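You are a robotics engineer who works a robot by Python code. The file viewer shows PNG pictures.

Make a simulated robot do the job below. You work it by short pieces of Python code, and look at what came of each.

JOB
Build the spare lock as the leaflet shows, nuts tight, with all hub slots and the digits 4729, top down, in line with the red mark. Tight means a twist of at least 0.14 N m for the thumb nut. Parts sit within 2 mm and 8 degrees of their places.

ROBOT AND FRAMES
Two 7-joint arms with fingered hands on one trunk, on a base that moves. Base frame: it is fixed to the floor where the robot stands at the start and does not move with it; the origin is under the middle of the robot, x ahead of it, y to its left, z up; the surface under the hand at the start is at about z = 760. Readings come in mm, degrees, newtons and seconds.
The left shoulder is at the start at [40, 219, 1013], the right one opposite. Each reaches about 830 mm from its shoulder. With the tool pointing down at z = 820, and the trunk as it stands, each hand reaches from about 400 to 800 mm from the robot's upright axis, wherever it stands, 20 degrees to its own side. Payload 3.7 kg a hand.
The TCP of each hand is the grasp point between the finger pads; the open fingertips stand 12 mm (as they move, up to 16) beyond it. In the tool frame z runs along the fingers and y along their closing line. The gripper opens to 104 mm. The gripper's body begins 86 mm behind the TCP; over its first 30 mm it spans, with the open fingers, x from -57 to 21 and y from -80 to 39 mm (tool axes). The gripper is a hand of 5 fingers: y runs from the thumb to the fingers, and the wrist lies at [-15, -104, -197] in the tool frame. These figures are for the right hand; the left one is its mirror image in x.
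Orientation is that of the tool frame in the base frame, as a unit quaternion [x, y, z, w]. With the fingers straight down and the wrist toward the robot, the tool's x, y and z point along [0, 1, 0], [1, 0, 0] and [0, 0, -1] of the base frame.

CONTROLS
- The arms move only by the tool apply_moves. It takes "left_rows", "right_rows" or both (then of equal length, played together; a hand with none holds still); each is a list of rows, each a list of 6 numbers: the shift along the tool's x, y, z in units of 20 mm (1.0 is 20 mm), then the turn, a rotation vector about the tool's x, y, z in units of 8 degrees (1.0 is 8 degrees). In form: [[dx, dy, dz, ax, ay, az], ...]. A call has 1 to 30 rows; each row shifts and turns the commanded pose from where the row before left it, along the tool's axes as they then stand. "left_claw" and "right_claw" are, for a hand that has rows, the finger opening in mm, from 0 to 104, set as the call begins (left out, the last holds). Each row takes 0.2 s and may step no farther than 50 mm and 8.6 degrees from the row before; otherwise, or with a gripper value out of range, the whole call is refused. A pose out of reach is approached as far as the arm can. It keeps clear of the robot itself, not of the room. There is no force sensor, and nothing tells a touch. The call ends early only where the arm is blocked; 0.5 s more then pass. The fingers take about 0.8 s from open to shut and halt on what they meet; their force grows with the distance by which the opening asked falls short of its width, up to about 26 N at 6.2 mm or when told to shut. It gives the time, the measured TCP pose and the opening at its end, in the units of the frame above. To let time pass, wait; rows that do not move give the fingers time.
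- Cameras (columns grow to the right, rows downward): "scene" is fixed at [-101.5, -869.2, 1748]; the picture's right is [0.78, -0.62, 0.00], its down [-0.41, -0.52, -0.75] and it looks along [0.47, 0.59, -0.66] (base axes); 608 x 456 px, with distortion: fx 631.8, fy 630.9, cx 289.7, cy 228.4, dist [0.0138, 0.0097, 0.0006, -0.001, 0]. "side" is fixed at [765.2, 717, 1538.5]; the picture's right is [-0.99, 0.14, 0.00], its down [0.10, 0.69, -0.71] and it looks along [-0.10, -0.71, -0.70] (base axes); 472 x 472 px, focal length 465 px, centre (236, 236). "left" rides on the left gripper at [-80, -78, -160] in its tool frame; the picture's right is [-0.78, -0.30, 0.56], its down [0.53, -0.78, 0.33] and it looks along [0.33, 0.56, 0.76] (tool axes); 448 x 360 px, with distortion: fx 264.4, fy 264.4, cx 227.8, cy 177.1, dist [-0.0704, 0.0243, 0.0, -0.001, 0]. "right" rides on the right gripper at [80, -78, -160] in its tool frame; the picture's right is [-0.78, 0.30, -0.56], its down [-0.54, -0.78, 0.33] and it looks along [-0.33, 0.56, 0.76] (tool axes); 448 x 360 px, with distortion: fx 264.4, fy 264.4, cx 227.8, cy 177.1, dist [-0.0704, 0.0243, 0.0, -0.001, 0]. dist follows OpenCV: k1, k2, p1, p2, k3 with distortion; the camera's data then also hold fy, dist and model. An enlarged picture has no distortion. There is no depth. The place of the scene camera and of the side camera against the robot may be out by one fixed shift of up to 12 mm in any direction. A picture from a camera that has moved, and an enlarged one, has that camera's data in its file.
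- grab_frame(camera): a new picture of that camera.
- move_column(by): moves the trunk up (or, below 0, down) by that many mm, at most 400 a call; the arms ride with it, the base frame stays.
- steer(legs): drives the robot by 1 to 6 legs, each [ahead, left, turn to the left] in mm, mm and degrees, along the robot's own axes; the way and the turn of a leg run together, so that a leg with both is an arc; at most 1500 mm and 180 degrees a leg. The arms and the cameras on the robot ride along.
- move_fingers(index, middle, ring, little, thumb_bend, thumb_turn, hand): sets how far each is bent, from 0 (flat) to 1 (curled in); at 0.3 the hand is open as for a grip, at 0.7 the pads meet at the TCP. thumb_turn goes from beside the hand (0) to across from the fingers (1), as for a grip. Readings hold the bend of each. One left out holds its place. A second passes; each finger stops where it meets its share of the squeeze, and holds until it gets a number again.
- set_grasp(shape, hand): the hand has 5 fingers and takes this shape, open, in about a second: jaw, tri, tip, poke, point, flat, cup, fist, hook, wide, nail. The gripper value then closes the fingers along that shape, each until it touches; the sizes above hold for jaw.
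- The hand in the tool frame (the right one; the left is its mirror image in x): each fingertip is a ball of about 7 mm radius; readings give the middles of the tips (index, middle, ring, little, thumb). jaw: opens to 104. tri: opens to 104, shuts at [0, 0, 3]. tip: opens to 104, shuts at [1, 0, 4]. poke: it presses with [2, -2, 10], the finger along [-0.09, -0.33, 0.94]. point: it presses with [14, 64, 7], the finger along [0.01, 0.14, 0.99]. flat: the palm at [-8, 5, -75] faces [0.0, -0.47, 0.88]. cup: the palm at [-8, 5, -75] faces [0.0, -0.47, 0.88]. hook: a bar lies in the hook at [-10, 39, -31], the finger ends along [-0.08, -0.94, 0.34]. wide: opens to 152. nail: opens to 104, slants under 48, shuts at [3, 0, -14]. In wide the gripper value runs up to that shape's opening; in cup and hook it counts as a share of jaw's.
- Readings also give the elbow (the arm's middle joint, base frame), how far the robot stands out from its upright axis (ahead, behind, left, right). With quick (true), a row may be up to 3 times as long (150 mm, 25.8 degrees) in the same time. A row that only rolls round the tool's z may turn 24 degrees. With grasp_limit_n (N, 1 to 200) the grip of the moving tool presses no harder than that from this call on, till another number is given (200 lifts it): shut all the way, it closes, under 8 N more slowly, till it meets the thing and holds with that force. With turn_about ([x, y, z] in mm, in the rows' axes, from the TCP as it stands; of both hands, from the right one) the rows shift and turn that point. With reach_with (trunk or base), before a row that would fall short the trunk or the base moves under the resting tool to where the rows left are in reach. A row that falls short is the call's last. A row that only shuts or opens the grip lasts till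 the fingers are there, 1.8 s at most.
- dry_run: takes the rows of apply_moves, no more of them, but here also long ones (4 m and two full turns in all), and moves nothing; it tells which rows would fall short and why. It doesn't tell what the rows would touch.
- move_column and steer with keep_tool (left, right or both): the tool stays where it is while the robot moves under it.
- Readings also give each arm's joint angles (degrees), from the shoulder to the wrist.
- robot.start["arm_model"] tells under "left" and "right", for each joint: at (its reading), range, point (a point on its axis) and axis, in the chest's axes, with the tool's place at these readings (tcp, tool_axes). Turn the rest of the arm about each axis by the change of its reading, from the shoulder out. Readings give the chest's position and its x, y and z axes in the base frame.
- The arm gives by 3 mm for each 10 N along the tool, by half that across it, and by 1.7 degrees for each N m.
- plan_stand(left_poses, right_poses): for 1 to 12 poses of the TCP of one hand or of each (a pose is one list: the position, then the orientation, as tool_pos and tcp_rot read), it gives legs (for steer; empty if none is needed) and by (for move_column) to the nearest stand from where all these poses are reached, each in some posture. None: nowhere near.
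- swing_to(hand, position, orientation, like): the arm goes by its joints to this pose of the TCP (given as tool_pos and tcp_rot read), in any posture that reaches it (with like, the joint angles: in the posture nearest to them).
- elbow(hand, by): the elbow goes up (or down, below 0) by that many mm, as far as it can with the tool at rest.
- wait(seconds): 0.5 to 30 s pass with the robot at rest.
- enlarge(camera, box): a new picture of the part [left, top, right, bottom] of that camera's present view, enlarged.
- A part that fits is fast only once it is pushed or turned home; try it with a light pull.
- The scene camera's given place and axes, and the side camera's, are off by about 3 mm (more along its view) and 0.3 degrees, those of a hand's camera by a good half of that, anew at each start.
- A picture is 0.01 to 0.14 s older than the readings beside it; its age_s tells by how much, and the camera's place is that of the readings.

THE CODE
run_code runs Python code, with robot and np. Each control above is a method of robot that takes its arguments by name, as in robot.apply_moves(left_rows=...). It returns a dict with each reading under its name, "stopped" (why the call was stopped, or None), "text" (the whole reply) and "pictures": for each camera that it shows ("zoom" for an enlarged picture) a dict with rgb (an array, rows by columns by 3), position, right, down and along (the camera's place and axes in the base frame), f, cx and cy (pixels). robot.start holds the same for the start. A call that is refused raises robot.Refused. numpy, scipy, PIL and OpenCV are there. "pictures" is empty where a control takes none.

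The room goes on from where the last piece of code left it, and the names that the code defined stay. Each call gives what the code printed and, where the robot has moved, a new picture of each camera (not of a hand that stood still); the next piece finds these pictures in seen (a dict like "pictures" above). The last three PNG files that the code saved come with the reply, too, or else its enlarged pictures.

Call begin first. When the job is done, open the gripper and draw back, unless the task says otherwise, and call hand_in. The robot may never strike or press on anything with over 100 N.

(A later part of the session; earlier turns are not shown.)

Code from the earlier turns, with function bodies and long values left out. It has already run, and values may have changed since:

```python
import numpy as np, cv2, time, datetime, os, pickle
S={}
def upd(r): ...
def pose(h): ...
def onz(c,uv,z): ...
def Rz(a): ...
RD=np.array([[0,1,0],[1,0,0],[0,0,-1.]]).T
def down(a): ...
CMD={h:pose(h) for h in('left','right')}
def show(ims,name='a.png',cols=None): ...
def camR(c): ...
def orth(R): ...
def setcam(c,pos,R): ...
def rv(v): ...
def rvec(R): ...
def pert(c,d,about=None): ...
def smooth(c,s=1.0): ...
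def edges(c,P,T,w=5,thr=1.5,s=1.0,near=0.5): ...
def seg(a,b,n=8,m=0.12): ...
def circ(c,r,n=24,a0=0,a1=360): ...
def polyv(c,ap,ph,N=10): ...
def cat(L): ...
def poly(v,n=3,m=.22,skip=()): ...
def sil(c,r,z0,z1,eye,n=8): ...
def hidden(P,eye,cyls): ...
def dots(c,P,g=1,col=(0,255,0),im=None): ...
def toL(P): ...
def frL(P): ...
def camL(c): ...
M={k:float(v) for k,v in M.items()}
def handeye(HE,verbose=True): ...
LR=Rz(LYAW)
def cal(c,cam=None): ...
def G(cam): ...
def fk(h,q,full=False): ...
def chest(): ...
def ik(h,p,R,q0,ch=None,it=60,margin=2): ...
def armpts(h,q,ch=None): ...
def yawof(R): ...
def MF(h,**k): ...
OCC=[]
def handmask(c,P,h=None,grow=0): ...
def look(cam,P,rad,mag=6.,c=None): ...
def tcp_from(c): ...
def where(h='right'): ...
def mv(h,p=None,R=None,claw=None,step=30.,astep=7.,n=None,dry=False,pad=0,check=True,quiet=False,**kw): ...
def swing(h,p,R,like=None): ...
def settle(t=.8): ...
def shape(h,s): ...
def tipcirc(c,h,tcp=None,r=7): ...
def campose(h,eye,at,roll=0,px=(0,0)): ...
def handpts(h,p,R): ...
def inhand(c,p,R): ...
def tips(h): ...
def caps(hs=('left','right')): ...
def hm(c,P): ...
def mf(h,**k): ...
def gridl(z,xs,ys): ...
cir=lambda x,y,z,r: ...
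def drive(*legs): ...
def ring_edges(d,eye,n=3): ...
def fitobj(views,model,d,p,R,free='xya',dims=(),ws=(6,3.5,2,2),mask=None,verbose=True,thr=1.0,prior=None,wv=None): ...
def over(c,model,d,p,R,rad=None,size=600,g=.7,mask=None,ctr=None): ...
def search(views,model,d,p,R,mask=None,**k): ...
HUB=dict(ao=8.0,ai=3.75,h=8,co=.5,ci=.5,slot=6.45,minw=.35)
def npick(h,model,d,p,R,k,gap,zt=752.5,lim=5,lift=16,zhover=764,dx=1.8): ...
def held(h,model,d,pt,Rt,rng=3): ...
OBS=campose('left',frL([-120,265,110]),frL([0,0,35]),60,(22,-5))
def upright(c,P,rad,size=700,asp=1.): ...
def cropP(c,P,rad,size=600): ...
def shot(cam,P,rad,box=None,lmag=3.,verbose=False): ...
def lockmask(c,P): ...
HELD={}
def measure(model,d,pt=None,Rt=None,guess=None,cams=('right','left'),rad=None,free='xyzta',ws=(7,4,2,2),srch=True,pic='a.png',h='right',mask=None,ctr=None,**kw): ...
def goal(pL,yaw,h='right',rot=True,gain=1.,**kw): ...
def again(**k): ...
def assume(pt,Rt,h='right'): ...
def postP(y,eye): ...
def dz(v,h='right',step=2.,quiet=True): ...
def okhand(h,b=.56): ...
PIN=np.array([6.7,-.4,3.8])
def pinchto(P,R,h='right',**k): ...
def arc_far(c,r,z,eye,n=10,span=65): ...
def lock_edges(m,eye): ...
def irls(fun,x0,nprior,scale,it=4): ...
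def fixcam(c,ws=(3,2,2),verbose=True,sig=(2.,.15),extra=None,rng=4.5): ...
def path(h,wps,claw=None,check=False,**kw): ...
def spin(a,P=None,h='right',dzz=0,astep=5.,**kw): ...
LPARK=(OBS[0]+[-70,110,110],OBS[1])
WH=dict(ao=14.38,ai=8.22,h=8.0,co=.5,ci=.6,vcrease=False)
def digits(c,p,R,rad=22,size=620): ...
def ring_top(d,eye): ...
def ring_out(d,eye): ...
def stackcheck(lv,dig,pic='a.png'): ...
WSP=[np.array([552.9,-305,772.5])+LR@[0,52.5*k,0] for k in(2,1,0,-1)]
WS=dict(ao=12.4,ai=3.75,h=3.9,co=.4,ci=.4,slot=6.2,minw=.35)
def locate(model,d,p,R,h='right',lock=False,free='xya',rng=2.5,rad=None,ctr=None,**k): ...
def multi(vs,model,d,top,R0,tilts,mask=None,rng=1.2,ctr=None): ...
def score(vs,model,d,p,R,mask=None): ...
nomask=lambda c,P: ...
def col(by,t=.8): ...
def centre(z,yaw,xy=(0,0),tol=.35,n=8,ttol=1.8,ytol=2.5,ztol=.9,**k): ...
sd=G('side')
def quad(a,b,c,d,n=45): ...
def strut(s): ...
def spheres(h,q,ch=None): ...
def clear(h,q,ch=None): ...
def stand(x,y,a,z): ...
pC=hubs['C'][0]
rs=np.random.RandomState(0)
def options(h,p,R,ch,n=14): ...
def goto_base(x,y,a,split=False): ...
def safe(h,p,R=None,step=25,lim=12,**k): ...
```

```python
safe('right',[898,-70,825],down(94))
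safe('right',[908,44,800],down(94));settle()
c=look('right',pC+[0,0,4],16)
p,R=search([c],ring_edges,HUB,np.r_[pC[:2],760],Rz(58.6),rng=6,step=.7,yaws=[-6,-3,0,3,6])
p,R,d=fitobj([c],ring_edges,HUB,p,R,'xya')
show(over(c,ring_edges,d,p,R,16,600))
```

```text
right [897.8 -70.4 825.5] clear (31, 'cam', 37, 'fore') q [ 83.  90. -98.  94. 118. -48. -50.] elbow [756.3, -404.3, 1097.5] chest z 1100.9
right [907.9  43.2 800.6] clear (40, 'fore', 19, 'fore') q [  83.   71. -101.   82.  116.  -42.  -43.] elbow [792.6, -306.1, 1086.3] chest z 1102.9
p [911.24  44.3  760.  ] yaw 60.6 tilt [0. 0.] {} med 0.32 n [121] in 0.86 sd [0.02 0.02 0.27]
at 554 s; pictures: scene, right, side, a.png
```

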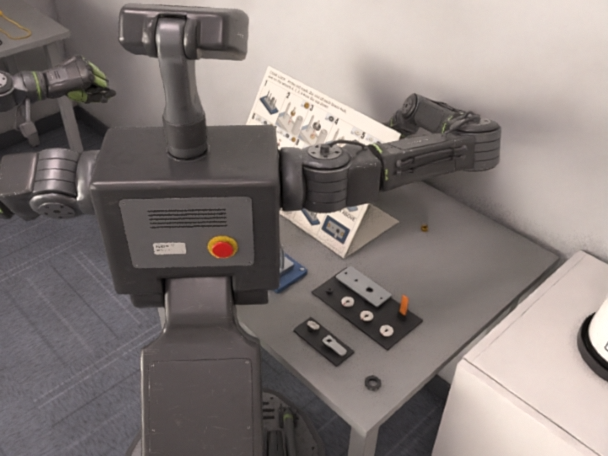

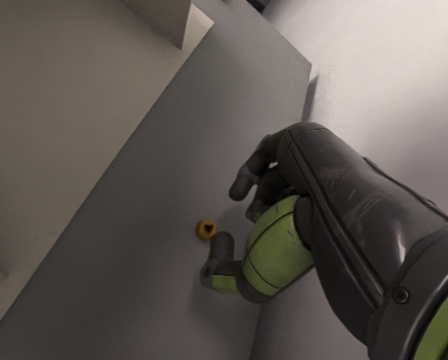

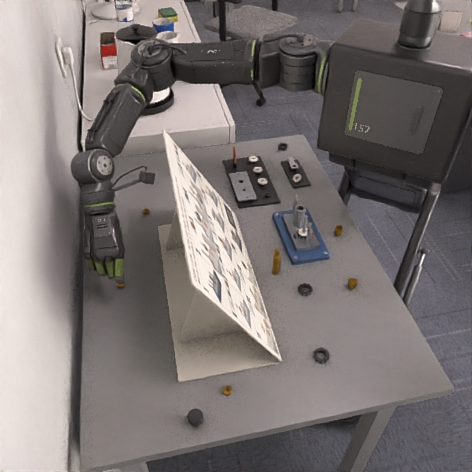

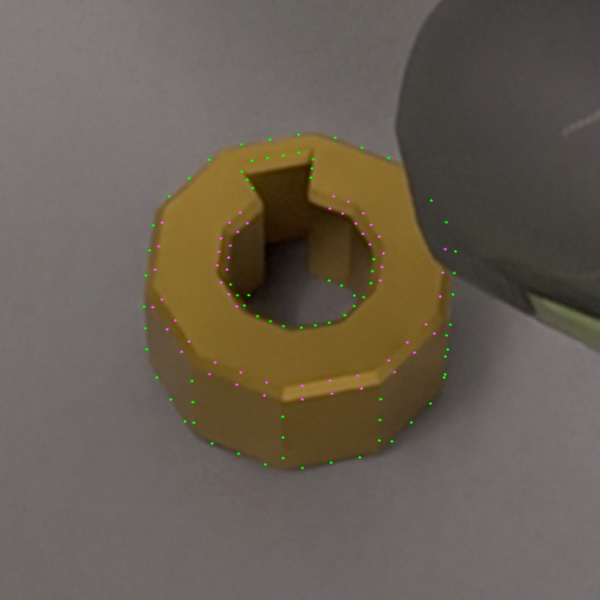

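```python
import inspect, os
import types
fs=[(k,v) for k,v in list(globals().items()) if isinstance(v,types.FunctionType)]
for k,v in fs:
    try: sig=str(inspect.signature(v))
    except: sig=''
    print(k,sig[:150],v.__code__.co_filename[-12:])
print(HUB,WH,WS,M,OBS,LPARK,PIN,WSP)
```

```text
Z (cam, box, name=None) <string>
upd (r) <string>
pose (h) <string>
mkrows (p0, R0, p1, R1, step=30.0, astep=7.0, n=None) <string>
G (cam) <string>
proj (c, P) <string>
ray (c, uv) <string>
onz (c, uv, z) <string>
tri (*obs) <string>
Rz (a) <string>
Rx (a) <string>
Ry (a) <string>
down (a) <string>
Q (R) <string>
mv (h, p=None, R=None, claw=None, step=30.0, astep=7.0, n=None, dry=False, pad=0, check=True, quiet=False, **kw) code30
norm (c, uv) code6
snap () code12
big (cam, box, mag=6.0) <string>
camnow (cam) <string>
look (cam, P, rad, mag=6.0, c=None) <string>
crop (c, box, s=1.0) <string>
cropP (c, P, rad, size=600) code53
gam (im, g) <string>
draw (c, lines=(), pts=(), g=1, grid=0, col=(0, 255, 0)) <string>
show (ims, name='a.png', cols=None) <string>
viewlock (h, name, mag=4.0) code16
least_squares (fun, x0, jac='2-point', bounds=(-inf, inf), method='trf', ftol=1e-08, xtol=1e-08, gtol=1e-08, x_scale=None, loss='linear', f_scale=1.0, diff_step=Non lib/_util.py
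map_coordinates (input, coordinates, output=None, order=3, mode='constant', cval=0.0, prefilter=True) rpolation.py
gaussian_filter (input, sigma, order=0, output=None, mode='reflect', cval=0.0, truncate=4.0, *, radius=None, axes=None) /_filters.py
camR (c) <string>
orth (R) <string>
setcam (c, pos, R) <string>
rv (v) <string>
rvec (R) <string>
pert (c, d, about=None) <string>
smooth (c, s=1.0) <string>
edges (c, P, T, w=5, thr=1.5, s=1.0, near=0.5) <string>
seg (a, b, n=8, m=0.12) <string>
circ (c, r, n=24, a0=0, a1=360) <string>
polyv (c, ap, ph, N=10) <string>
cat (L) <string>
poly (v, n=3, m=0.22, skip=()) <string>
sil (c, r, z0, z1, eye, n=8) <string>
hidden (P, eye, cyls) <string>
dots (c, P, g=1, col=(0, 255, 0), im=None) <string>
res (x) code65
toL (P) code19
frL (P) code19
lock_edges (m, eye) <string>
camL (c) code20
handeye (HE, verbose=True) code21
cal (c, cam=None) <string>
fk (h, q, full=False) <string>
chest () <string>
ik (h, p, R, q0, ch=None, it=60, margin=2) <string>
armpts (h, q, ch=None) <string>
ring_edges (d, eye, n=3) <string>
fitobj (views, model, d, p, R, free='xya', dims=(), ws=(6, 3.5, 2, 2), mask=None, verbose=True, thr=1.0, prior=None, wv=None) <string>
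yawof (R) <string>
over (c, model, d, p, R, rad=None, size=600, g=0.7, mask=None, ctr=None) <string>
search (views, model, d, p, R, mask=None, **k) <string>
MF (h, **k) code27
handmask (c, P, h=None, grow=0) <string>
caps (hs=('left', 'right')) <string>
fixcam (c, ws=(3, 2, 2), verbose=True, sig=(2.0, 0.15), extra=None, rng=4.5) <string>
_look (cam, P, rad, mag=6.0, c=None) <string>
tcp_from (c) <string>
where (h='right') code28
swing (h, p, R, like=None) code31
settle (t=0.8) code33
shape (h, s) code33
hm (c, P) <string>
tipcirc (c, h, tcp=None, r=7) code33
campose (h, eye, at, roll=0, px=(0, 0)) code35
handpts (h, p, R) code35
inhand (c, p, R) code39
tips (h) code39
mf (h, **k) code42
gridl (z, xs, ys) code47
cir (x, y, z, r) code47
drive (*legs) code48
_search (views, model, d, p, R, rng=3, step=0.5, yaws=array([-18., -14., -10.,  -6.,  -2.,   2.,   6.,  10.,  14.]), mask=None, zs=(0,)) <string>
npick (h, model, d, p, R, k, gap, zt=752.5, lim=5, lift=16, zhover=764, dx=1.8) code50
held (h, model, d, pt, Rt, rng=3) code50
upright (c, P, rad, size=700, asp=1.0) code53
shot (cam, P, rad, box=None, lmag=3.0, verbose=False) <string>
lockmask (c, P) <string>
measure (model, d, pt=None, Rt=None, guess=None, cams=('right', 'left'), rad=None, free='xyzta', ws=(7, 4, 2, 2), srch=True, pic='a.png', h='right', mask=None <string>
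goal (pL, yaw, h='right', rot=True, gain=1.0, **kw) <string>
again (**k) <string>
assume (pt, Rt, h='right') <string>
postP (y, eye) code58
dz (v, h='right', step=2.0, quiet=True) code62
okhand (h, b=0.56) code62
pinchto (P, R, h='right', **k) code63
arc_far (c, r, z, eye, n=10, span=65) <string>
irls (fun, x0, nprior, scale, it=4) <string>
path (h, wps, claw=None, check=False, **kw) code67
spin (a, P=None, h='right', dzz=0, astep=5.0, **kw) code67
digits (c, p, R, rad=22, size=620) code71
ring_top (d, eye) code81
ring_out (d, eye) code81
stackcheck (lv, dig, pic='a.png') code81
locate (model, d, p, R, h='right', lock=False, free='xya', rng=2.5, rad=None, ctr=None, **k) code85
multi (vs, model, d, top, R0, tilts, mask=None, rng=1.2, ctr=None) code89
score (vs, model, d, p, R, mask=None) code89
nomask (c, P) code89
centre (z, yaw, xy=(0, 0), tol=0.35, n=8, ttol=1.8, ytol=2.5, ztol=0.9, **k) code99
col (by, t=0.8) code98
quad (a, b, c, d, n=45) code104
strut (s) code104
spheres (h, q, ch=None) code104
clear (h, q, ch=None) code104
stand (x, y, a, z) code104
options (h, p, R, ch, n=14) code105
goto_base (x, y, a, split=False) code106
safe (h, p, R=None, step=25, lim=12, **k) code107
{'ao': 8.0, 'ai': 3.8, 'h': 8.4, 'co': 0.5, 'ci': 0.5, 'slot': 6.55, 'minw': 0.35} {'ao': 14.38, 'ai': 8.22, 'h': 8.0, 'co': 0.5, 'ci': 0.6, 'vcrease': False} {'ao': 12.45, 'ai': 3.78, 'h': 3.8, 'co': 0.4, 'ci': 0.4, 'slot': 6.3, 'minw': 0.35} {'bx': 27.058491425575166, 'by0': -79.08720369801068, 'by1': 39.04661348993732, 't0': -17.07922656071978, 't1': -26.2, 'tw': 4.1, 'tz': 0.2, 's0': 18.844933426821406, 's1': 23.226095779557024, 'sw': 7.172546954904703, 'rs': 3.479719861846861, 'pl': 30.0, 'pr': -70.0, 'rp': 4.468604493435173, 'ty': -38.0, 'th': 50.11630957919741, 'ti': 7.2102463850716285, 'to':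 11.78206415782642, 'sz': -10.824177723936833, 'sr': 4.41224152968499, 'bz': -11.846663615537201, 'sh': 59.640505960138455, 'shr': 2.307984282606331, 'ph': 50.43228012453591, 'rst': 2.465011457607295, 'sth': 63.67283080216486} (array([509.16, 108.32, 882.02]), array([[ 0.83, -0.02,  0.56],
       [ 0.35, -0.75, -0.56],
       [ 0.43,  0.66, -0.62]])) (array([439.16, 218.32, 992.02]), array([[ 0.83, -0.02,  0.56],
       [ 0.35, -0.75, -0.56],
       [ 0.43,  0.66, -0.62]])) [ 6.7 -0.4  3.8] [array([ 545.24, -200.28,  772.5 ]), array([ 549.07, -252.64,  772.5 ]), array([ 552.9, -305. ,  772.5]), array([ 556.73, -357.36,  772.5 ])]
at 554 s; pictures: none, as the robot has not moved
```

```python
Rg=down(yawof(R)+36);q,e=ik('right',np.r_[p[:2],752.5],Rg,S['right_joint angles']);print(q,e,clear('right',q))
c1,(c,pC,RC,ptC,RtC)=npick('right',ring_edges,HUB,p,R,36,27)
show([cropP(c1,p+[0,0,4],16,600)['rgb'],over(c,ring_edges,HUB,pC,RC,16,600)])
```

```text
[ 75.92  66.89 -99.87  75.22 122.88 -39.22 -54.68] 0.11130581148803002 (39, 'cam', 9, 'fore')
p [911.81  45.45 759.58] yaw 60.4 tilt [0. 0.] {} med 0.20 n [113] in 0.89 sd [0.12 0.16 0.3  0.25]
off [  0.99   0.57 -16.49]
right at [913.4  45.1 752.2] err [-0.56 -0.47 -0.3 ] ang [0.33 0.25 0.05] w 26.9 q [  78   67 -102   75  125  -39  -55]
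w 27.0 index [2.4, 20.7, -13.7] thumb [1.2, -21.0, -15.3] bend [0.71, 0.93, 0.95, 0.96, 0.5, 1.0]
w 12.6 index [4.0, 12.9, -14.2] thumb [3.3, -14.4, -14.5] bend [0.74, 0.99, 1.0, 1.0, 0.5, 1.0]
w 12.0 index [4.0, 11.9, -14.6] thumb [3.3, -14.4, -14.5] bend [0.74, 1.0, 1.0, 1.0, 0.5, 1.0]
p [910.96  43.72 772.58] yaw 61.0 tilt [-0.18  0.82] {} med 0.17 n [86] in 0.97 sd [0.12 0.19 0.3  0.48 0.23 0.29]
in tool: origin [ 3.2  -0.81 -5.84] axis tilt [-0.23 -1.15] yaw vs tool 324.5
at 562 s; pictures: scene, right, side, a.png
```

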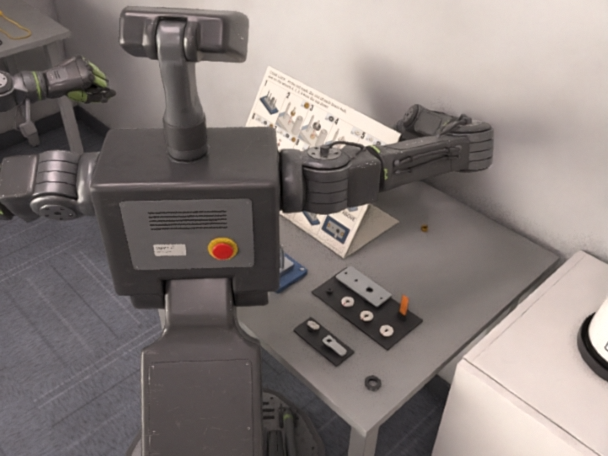

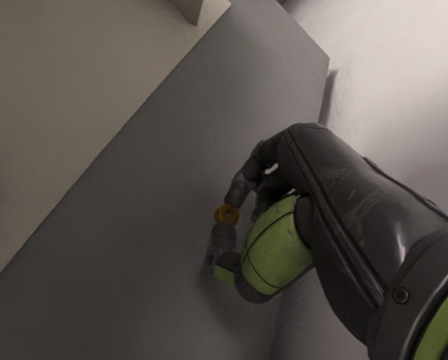

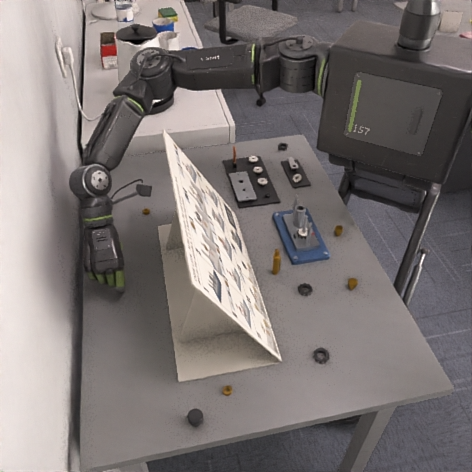

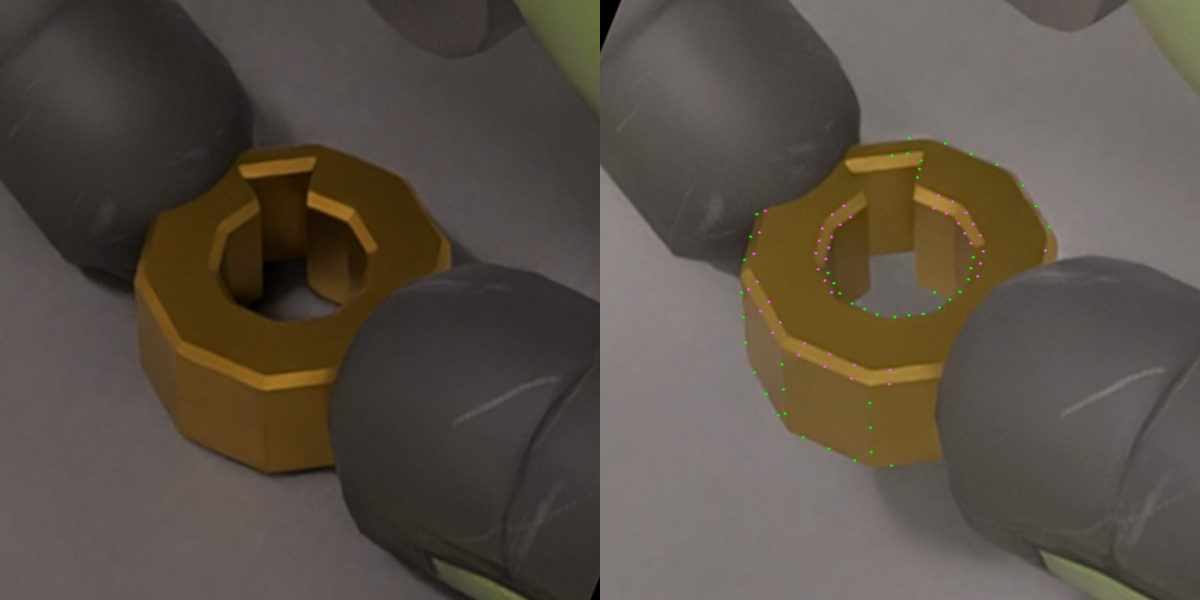

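```python
safe('right',[908,40,800],step=12,lim=10)
safe('right',[898,-70,825],step=20)
safe('right',[880,-200,850],step=20)
safe('right',[780,-290,870],step=20)
tips('right')
for y in (130,150,170):
    for P in ([720,-290,752],[700,-260,752],[740,-330,752]):
        print(y,P,end=' ');mv('right',P,down(y),dry=True)
```

```text
right [907.7  39.8 798.7] clear (43, 'fore', 13, 'fore') q [  84.   71. -102.   81.  119.  -44.  -48.] elbow [795.7, -305.7, 1085.8] chest z 1099.3
right [899.2 -70.5 825. ] clear (37, 'cam', 31, 'fore') q [ 84.  89. -98.  93. 120. -50. -54.] elbow [757.2, -401.9, 1097.1] chest z 1100.0
right [ 879.2 -200.8  850.6] clear (109, 'palm', 60, 'fore') q [ 84. 109. -97.  98. 125. -59. -67.] elbow [681.0, -481.3, 1111.6] chest z 1104.9
right [ 778.1 -290.3  868.6] clear (99, 'index', 167, 'fore') q [ 83. 134. -96. 115. 126. -64. -74.] elbow [559.4, -537.4, 1128.8] chest z 1104.9
w 12.1 index [3.8, 12.3, -14.3] thumb [2.5, -13.4, -14.7] bend [0.74, 1.0, 1.0, 1.0, 0.5, 1.0]
130 [720, -290, 752] every row is in reach
130 [700, -260, 752] every row is in reach
130 [740, -330, 752] every row is in reach
150 [720, -290, 752] every row is in reach
150 [700, -260, 752] every row is in reach
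150 [740, -330, 752] every row is in reach
170 [720, -290, 752] every row is in reach
170 [700, -260, 752] every row is in reach
170 [740, -330, 752] every row is in reach
at 572 s; pictures: scene, right, side
```

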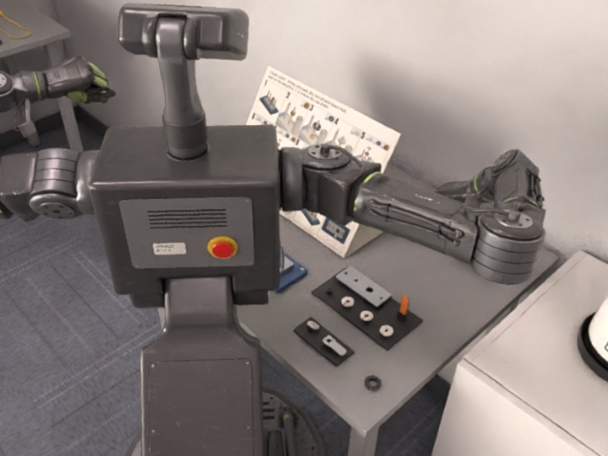

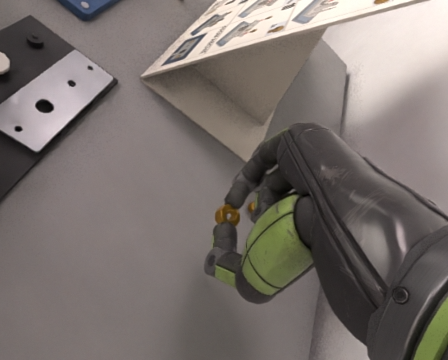

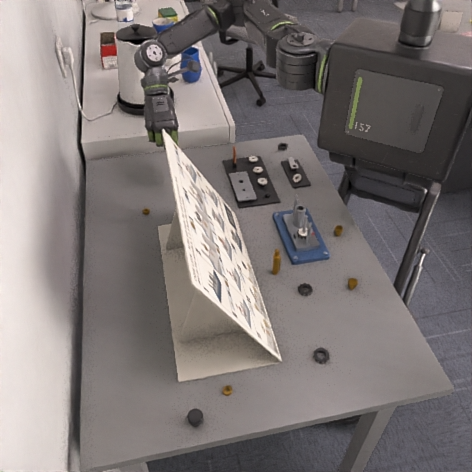

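```python
for P in ([705,-275,752],[690,-265,752]):
  for y in (-20,-10):
    for zc in (1015,980):
        o=options('right',np.array(P,float),down(y),stand(0,0,0,zc),n=6);print(P,y,zc,o[:1])
q,e=ik('right',np.array([700,-270,752.]),down(165),S['right_joint angles']);print(q,e,clear('right',q),armpts('right',q).round())
```

```text
[705, -275, 752] -20 1015 [((46, 'cam', 248, 'index'), array([ 66.,  22., -45.,  51.,  28., -71.,  38.]), array([ 319., -322.,  908.]))]
[705, -275, 752] -20 980 [((46, 'cam', 248, 'index'), array([ 77.,  27., -68.,  53.,  45., -69.,  46.]), array([ 324., -346.,  925.]))]
[705, -275, 752] -10 1015 [((64, 'cam', 246, 'index'), array([ 103.,   21., -144.,   51.,  107.,  -32.,   43.]), array([ 335., -320., 1067.]))]
[705, -275, 752] -10 980 [((64, 'cam', 246, 'index'), array([ 85.,  31., -86.,  53.,  64., -58.,  39.]), array([ 321., -363.,  958.]))]
[690, -265, 752] -20 1015 [((53, 'cam', 262, 'index'), array([ 67.,  26., -54.,  58.,  33., -72.,  45.]), array([ 313., -342.,  913.]))]
[690, -265, 752] -20 980 [((53, 'cam', 262, 'index'), array([ 71.,  27., -56.,  60.,  36., -75.,  45.]), array([ 317., -347.,  897.]))]
[690, -265, 752] -10 1015 [((71, 'cam', 260, 'index'), array([ 67.,  29., -56.,  59.,  41., -67.,  35.]), array([ 308., -355.,  917.]))]
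[690, -265, 752] -10 980 [((71, 'cam', 260, 'index'), array([ 69.,  28., -52.,  60.,  40., -72.,  33.]), array([ 312., -354.,  892.]))]
[  86.1   111.84 -120.1   115.48  113.04  -73.63 -119.63] 0.005803565803046597 (75, 'curl', 159, 'fore') [[ 430. -190. 1106.]
 [ 485. -230. 1106.]
 [ 535. -311. 1108.]
 [ 667. -491. 1103.]
 [ 722. -432. 1051.]
 [ 805. -283.  949.]
 [ 773. -274.  905.]
 [ 700. -270.  752.]]
at 572 s; pictures: none, as the robot has not moved
```

```python
def nplace(h,xy,yaw,pt,gap,zt=None):
    Rg=down(yaw);zt=zt or 760+pt[2]-.6
    tg=np.r_[np.array(xy)-(Rg@pt)[:2],800]
    mv(h,tg,Rg,step=20,quiet=True);tg[2]=760;mv(h,tg,step=10,quiet=True);tg[2]=zt;mv(h,tg,step=2.5);settle(.5)
    mv(h,claw=gap,grasp_limit_n=200,quiet=True);settle(.8);tips(h)
    tg[2]=778;mv(h,tg,step=6,quiet=True);settle()
safe('right',[730,-290,850],down(165))
nplace('right',(695,-270),165,ptC,27)
pC,RC=locate(ring_edges,HUB,np.array([695,-270,760.]),down(165)@RtC if 0 else Rz(165-35.5),rng=4)
show(over(HELD['vs'][0],ring_edges,HUB,pC,RC,16,600))
```

```text
right [ 729.1 -290.   849.4] clear (95, 'curl', 135, 'fore') q [  82.  119.  -97.  116.  121.  -93. -118.] elbow [637.5, -511.1, 1117.6] chest z 1100.5
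right at [ 695.  -266.6  753.5] err [-0.05  0.1  -0.06] ang [ 0.25  0.05 -0.11] w 12.1 q [  81  111 -117  117  114  -71 -119]
w 27.1 index [2.1, 21.2, -14.1] thumb [1.4, -21.7, -15.4] bend [0.71, 0.93, 0.95, 0.96, 0.5, 1.0]
p [ 695.93 -269.85  760.  ] yaw 129.8 tilt [0. 0.] {} med 0.30 n [127] in 0.88 sd [0.01 0.02 0.24]
pinch - part [2.51 1.56 9.81] (tool x, y, up)
at 585 s; pictures: scene, right, side, a.png
```

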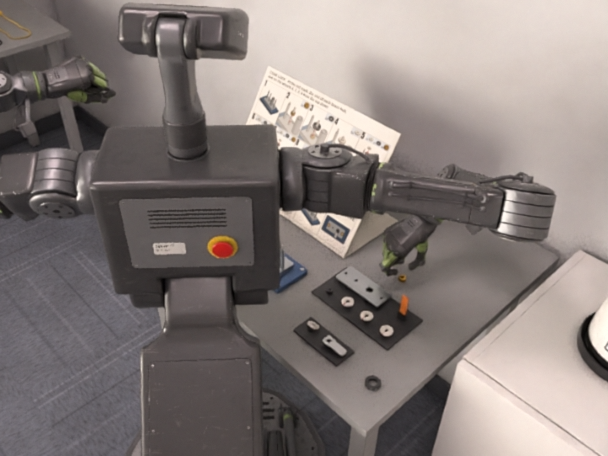

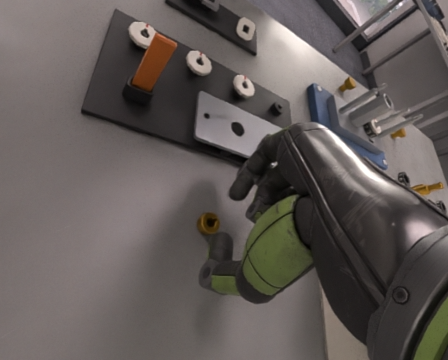

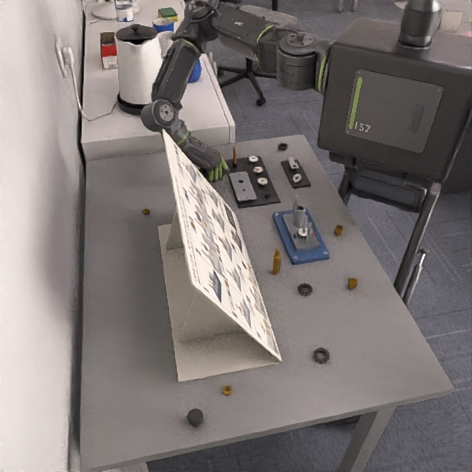

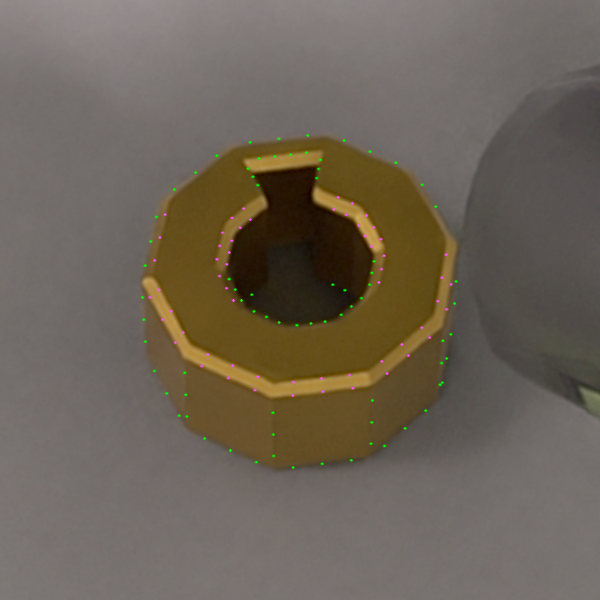

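```python
HUBC=(pC.copy(),RC.copy())
mv('right',CMD['right'][0]+[0,0,50],step=15,quiet=True)
for y in (161,125,89):
    q,e=ik('right',np.array([856,-186,752.]),down(y),S['right_joint angles']);print(y,q.round(),round(e,1),clear('right',q));mv('right',[856,-186,752],down(y),dry=True)
```

```text
161 [  82.   84. -112.   78.  130.  -80. -127.] 0.1 (88, 'curl', -1, 'fore')
every row is in reach
125 [  86.   95. -116.   87.  135.  -60. -102.] 0.0 (90, 'index', 35, 'fore')
every row is in reach
89 [  84.  105. -116.  101.  126.  -35.  -68.] 0.0 (88, 'index', 95, 'curl')
every row is in reach
at 586 s; pictures: scene, right, side
```

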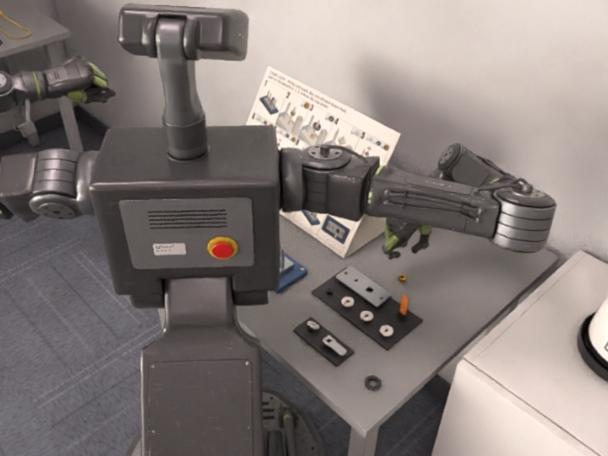

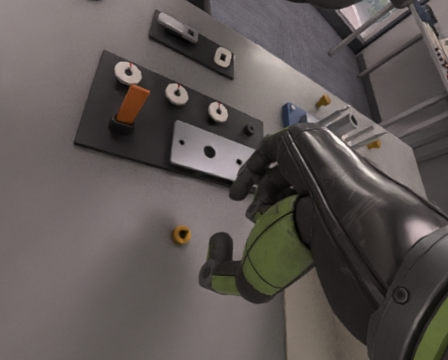

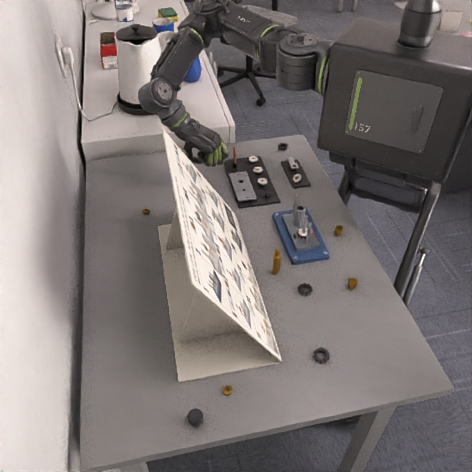

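```python
safe('right',[790,-250,830],down(125));safe('right',[853,-187,795],down(125));settle()
c=look('right',[856,-186,764],20)
p,R=search([c],ring_edges,HUB,np.array([856,-186,760.]),Rz(-19),rng=9,step=.7,yaws=np.arange(-16,17,4.));p,R,_=fitobj([c],ring_edges,HUB,p,R,'xya')
show(over(c,ring_edges,HUB,p,R,16,600))
```

```text
right [ 790.9 -249.3  828.8] clear (77, 'index', 104, 'fore') q [  84.  117. -101.  107.  127.  -72.  -93.] elbow [647.9, -503.1, 1108.2] chest z 1099.6
right [ 853.  -186.3  795.7] clear (91, 'index', 37, 'fore') q [  83.   99. -105.   92.  131.  -67.  -95.] elbow [720.1, -443.0, 1100.0] chest z 1099.6
p [ 857.26 -187.34  760.  ] yaw -20.8 tilt [0. 0.] {} med 0.37 n [133] in 0.82 sd [0.02 0.02 0.28]
at 591 s; pictures: scene, right, side, a.png
```

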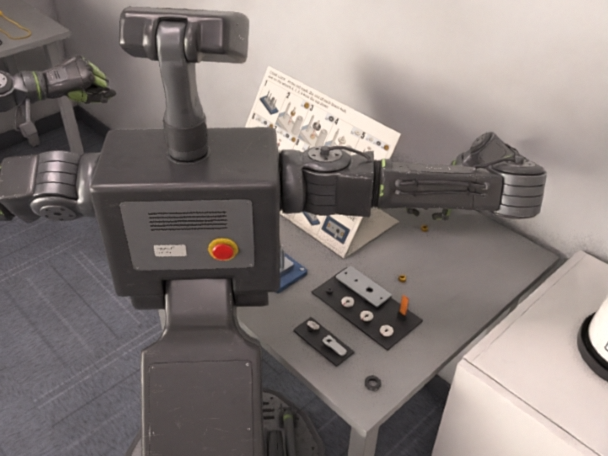

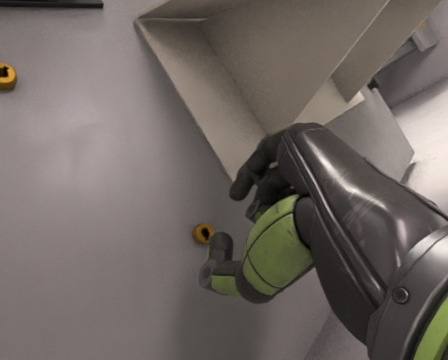

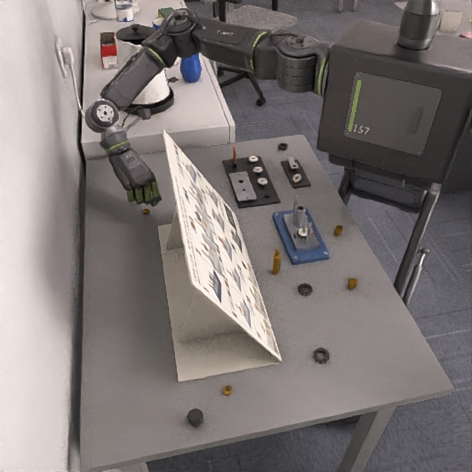

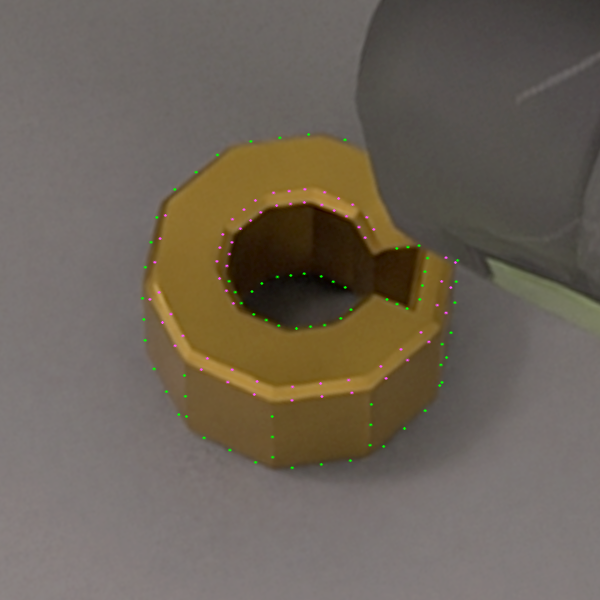

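```python
c1,(c,pB,RB,ptB,RtB)=npick('right',ring_edges,HUB,p,R,144,27)
im=over(c,ring_edges,HUB,pB,RB,16,600)
assert S['right_width']>8
safe('right',[850,-195,800],step=15);safe('right',[760,-260,830],down(90))
for y in (30,10,-10):
    q,e=ik('right',np.array([690,-220,753.]),down(y),S['right_joint angles']);print(y,q.round(),round(e,1),clear('right',q));mv('right',[690,-220,753],down(y),dry=True)
show(im)
```

```text
p [ 856.16 -186.43  759.72] yaw -20.6 tilt [0. 0.] {} med 0.22 n [129] in 0.90 sd [0.03 0.16 0.26 0.21]
off [  0.21  -0.88 -16.85]
right at [ 856.9 -185.3  753.2] err [-1.8   1.52  0.7 ] ang [-0.18  0.19 -0.3 ] w 27.1 q [  80   96 -110   88  135  -60 -100]
w 27.1 index [2.1, 21.2, -14.1] thumb [1.4, -21.7, -15.4] bend [0.71, 0.93, 0.95, 0.96, 0.5, 1.0]
w 12.1 index [3.7, 13.2, -13.9] thumb [3.3, -14.8, -14.7] bend [0.74, 1.0, 1.0, 1.0, 0.5, 1.0]
w 12.0 index [2.9, 13.8, -14.5] thumb [2.5, -13.8, -14.9] bend [0.74, 1.0, 1.0, 1.0, 0.5, 1.0]
p [ 857.49 -188.26  773.42] yaw -19.4 tilt [-0.79  2.54] {} med 0.15 n [87] in 0.91 sd [0.04 0.24 0.32 0.18 0.26 0.26]
in tool: origin [ 0.9  -1.04 -5.93] axis tilt [ 0.41 -2.43] yaw vs tool 217.4
right [ 849.4 -195.5  798.8] clear (98, 'index', 47, 'fore') q [  82.  102. -103.   94.  130.  -66.  -93.] elbow [715.6, -450.4, 1100.1] chest z 1099.6
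right [ 758.6 -259.5  830.5] clear (73, 'index', 199, 'fore') q [  76.  132. -103.  123.  123.  -45.  -68.] elbow [571.5, -533.8, 1148.8] chest z 1104.2
30 [  2. 108. -84. 142. 143.  52. -38.] 25.7 (71, 'palm', 233, 'upper')
right hand would fall short: row 7, 8, 9 (row 7: joint 4 at its end (1 is at the shoulder); short by 7.0 mm and 3.0 degrees; the last pose is in reach with the trunk moved by 50.0 mm; with reach_with the robot looks for a place from which the rows are in reach)
10 [-15. 104. -65. 142. 160.  63. -30.] 43.9 (64, 'cam', 213, 'upper')
right hand would fall short: row 8, 9, 10, 11, 12 (row 8: joint 4 at its end (1 is at the shoulder); short by 8.0 mm and 6.0 degrees; the last pose is in reach with the trunk moved by 50.0 mm; with reach_with the robot looks for a place from which the rows are in reach)
-10 [ -20.  -19.   38.  142.  162.   83. -161.] 49.9 (8, 'cam', 226, 'index')
right hand would fall short: row 8, 9, 10, 11, 12, 13, 14, 15 (row 8: joint 4 at its end (1 is at the shoulder); short by 7.0 mm and 6.0 degrees; the last pose is in reach with the trunk moved by 100.0 mm; with reach_with the robot looks for a place from which the rows are in reach)
at 605 s; pictures: scene, right, side, a.png
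```

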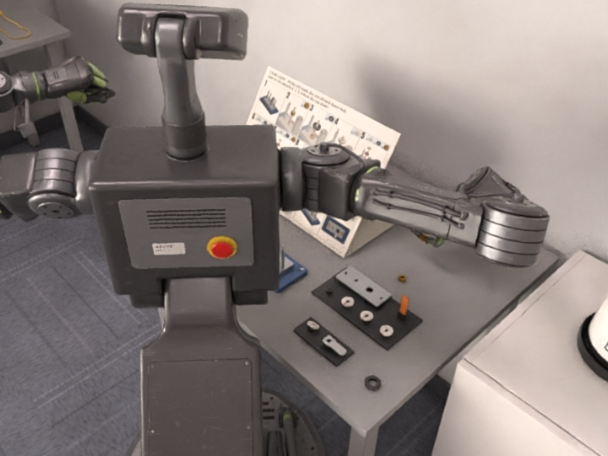

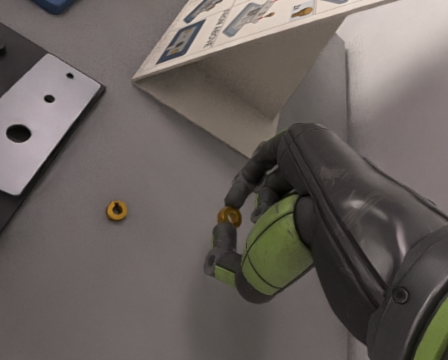

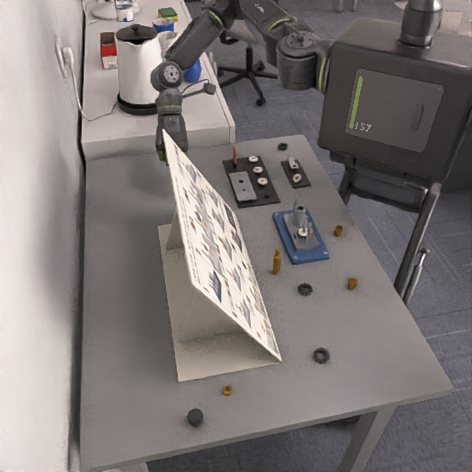

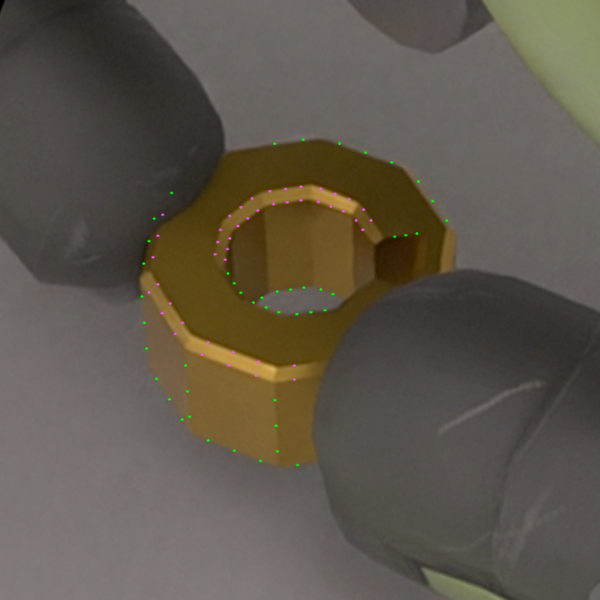

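```python
safe('right',[760,-280,930],down(85))
a=S['robot x, y, heading'][2]
goto_base(200,-110,a);goto_base(0,0,S['robot x, y, heading'][2]);tips('right');print(pose('right')[0],S['robot x, y, heading'])
```

```text
right [ 760.2 -279.1  929.8] clear (85, 'index', 199, 'curl') q [ 74. 142. -83. 124. 131. -58. -61.] elbow [524.8, -537.9, 1175.7] chest z 1104.2
base [201.5, -112.3, 53.8] stands [460.0, 379.0, 601.0, 596.0] chest [200.5, -112.8, 1105.5] L [287.2, 365.5, 1057.5] R [676.7, -257.2, 930.0]
base [-4.3, 1.9, 54.2] stands [459.0, 379.0, 601.0, 596.0] chest [-1.3, 0.5, 1106.3] L [83.0, 479.7, 1057.5] R [473.9, -144.2, 929.4]
w 11.4 index [3.4, 12.3, -14.5] thumb [1.7, -14.6, -14.4] bend [0.74, 1.0, 1.0, 1.0, 0.5, 1.0]
[ 473.9 -144.2  929.4] [-4.3, 1.9, 54.2]
at 613 s; pictures: scene, right, left, side
```

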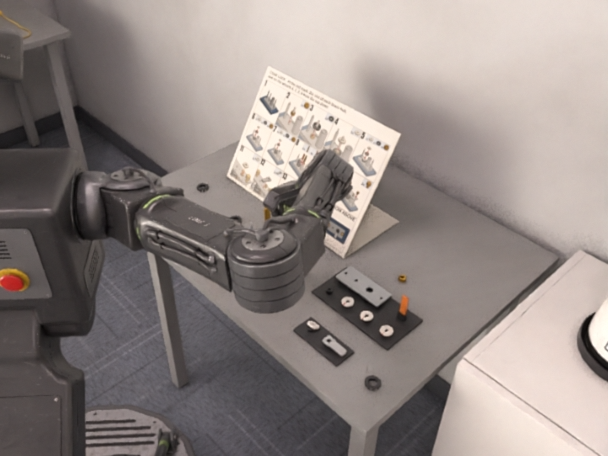

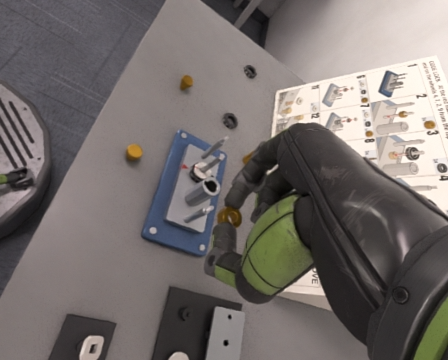

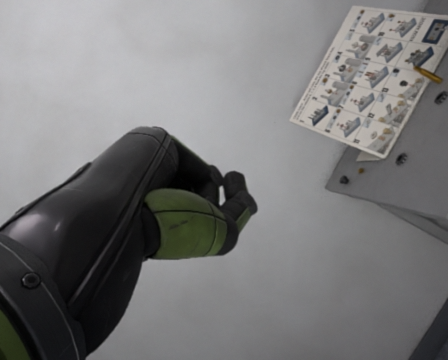

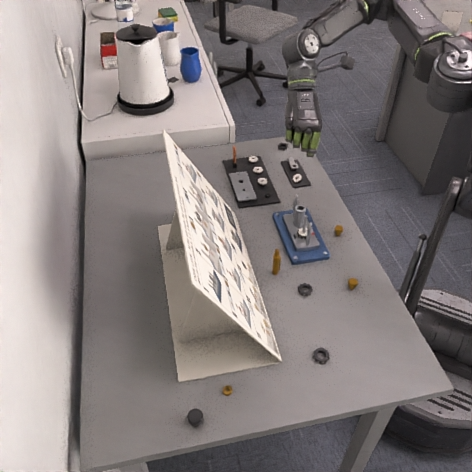

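```python
r=upd(robot.steer(legs=[[0,0,-54.2]],keep_tool='right'));settle(.8)
for h in('left','right'):CMD[h]=pose(h)
print(S['robot x, y, heading'],pose('right')[0],yawof(pose('right')[1]@RD.T),S['right_joint angles'],pose('left')[0],S['right_elbow']);tips('right')
r=upd(robot.move_column(by=float(1018-S['chest position'][2]),keep_tool='right'));settle(.8)
for h in('left','right'):CMD[h]=pose(h)
print(S['chest position'],pose('right')[0],yawof(pose('right')[1]@RD.T),S['right_joint angles'],pose('left')[0],S['right_elbow']);tips('right')
```

```text
[-0.6, 2.4, 0.3] [ 477.2 -135.5  929.2] 85.64326235223916 [73.4, 45.2, -62.0, 94.4, 102.8, -78.2, -39.4] [ 434.8  220.2 1057.4] [273.1, -429.6, 1045.6]
w 11.3 index [3.4, 12.3, -14.5] thumb [1.7, -14.6, -14.4] bend [0.74, 1.0, 1.0, 1.0, 0.5, 1.0]
[1.0, 2.8, 1020.2] [ 475.7 -136.2  930.5] 85.64326235223916 [82.9, 42.6, -58.9, 90.9, 107.3, -86.7, -34.9] [434.8 219.5 968.6] [286.4, -416.5, 1002.7]
w 11.3 index [3.4, 12.3, -14.5] thumb [1.7, -14.6, -14.4] bend [0.74, 1.0, 1.0, 1.0, 0.5, 1.0]
at 624 s; pictures: scene, right, left, side
```

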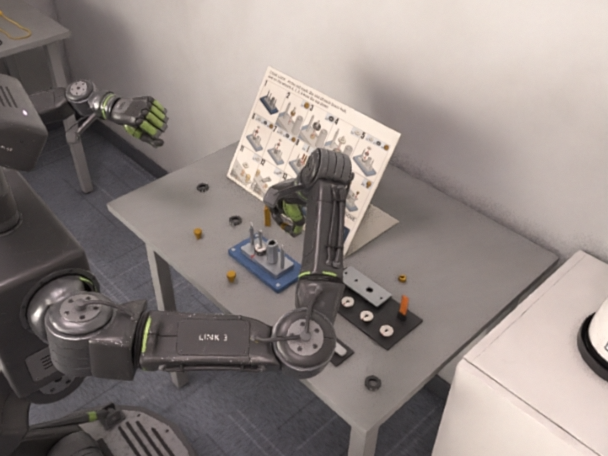

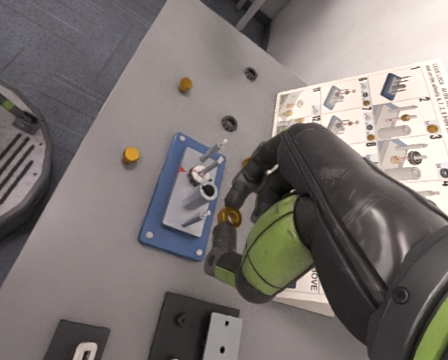

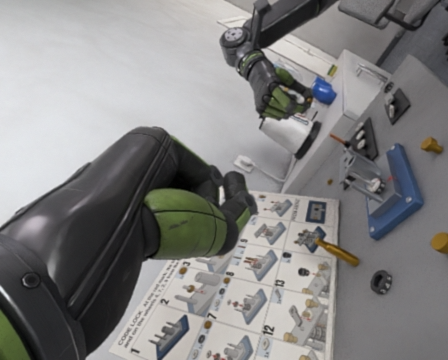

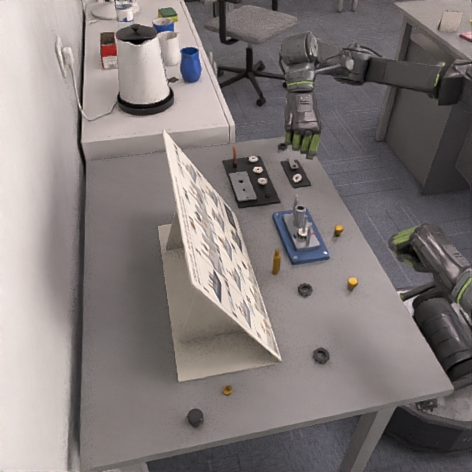

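```python
mv('right',[445,-175,870],down(0),step=25)
nplace('right',(445,-172),0,ptB,27)
p,R=locate(ring_edges,HUB,np.array([445,-172,760.]),Rz(217.4),rng=4)
c1,(c,pB,RB,ptB,RtB)=npick('right',ring_edges,HUB,p,R,-180,27)
show(over(c,ring_edges,HUB,pB,RB,16,600))
```

```text
right at [ 444.8 -176.5  867.9] err [-0.2 -1.5 -2.1] ang [ 0.16 -0.16  0.08] w 11.3 q [ 80  54 -68 128  58 -92  69]
right at [ 445.8 -174.8  751.6] err [-0.24 -1.9  -1.87] ang [ 0.16 -0.16  0.08] w 11.5 q [ 67  54 -78 127  40 -81  74]
w 27.2 index [2.3, 20.9, -14.2] thumb [2.3, -22.0, -14.1] bend [0.71, 0.93, 0.95, 0.96, 0.5, 1.0]
p [ 444.65 -173.36  760.  ] yaw -143.1 tilt [0. 0.] {} med 0.27 n [112] in 0.85 sd [0.02 0.02 0.27]
pinch - part [5.57 1.36 8.33] (tool x, y, up)
p [ 446.07 -174.08  759.08] yaw -143.0 tilt [0. 0.] {} med 0.19 n [131] in 0.88 sd [0.16 0.02 0.24 0.26]
off [  0.72   1.19 -16.25]
right at [ 447.1 -173.9  753. ] err [ 0.25 -0.59  0.5 ] ang [-0.15 -0.05  0.05] w 26.8 q [ 68  62 -78 120  63 -55  26]
w 26.9 index [2.0, 21.2, -14.7] thumb [1.6, -20.9, -14.8] bend [0.71, 0.93, 0.95, 0.96, 0.5, 1.0]
w 11.6 index [2.6, 11.7, -14.0] thumb [3.0, -14.4, -15.2] bend [0.74, 0.98, 1.0, 1.0, 0.5, 1.0]
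w 11.1 index [2.9, 12.3, -13.6] thumb [3.0, -14.1, -14.6] bend [0.74, 1.0, 1.0, 1.0, 0.5, 1.0]
p [ 444.94 -173.08  773.78] yaw -143.4 tilt [3.58 1.71] {} med 0.16 n [85] in 0.95 sd [0.22 0.02 0.3  0.29 0.21 0.4 ]
in tool: origin [ 2.54 -0.97 -5.52] axis tilt [ 0.87 -3.77] yaw vs tool 179.6
at 645 s; pictures: scene, right, side, a.png
```

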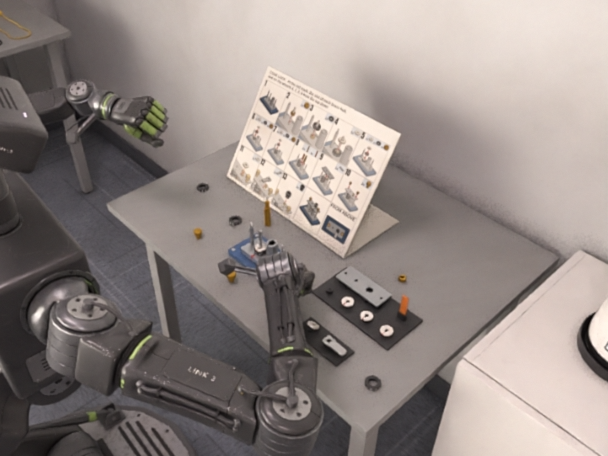

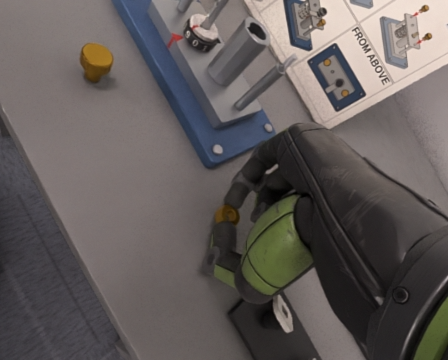

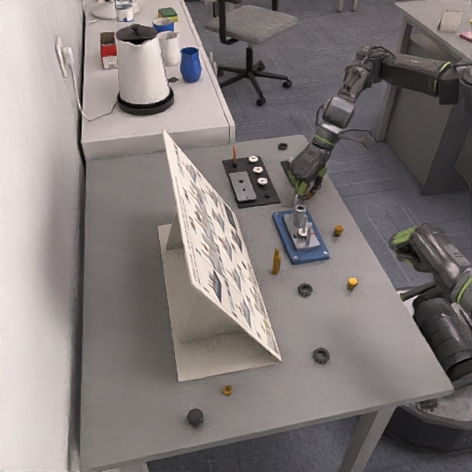

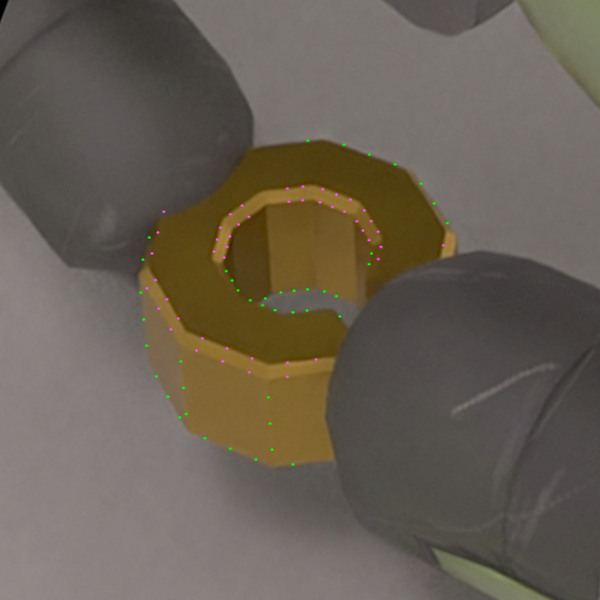

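```python
OCC[:]=[(0,0,14,0,8),(0,0,12.4,0,12)]
def toshaft(pt,Rt,yaw=180,z=68,xy=(0,0),h='right',zs=875):
    cp,cR=CMD[h];mv(h,[cp[0],cp[1],max(zs,cp[2])],step=15,quiet=True)
    Rg=LR@Rz(yaw)@Rt.T;pg=frL([xy[0],xy[1],z])-Rg@pt
    mv(h,[pg[0],pg[1],max(zs,pg[2]+10)],Rg,step=20,quiet=True);mv(h,pg,step=6)
def obs():
    if np.linalg.norm(CMD['left'][0]-OBS[0])>45: mv('left',OBS[0]+[0,0,40],OBS[1],quiet=True)
    mv('left',OBS[0],OBS[1],step=15)
toshaft(ptB,RtB);obs();settle(1)
measure(ring_edges,HUB,ptB,RtB)
```

```text
right at [495.8 -30.2 843.7] err [-0.63 -0.52 -2.32] ang [0.14 0.32 0.1 ] w 11.6 q [ 85  27 -81 112  48 -90  77]
left at [510.3 108.2 882.4] err [ 1.14 -0.12  0.38] ang [-0.2   0.07 -0.11] w 0.0 q [ 42  53 -41 108 120 -32 -78]
LOCK pos [-1.91 -0.33 66.89] yaw 180.6 tilt [-2.49 -0.44] | tool [ 2.62 -1.46 -5.59] | tcp-cmd [-1.39 -0.49 -1.14]
at 654 s; pictures: scene, right, left, side, a.png
```

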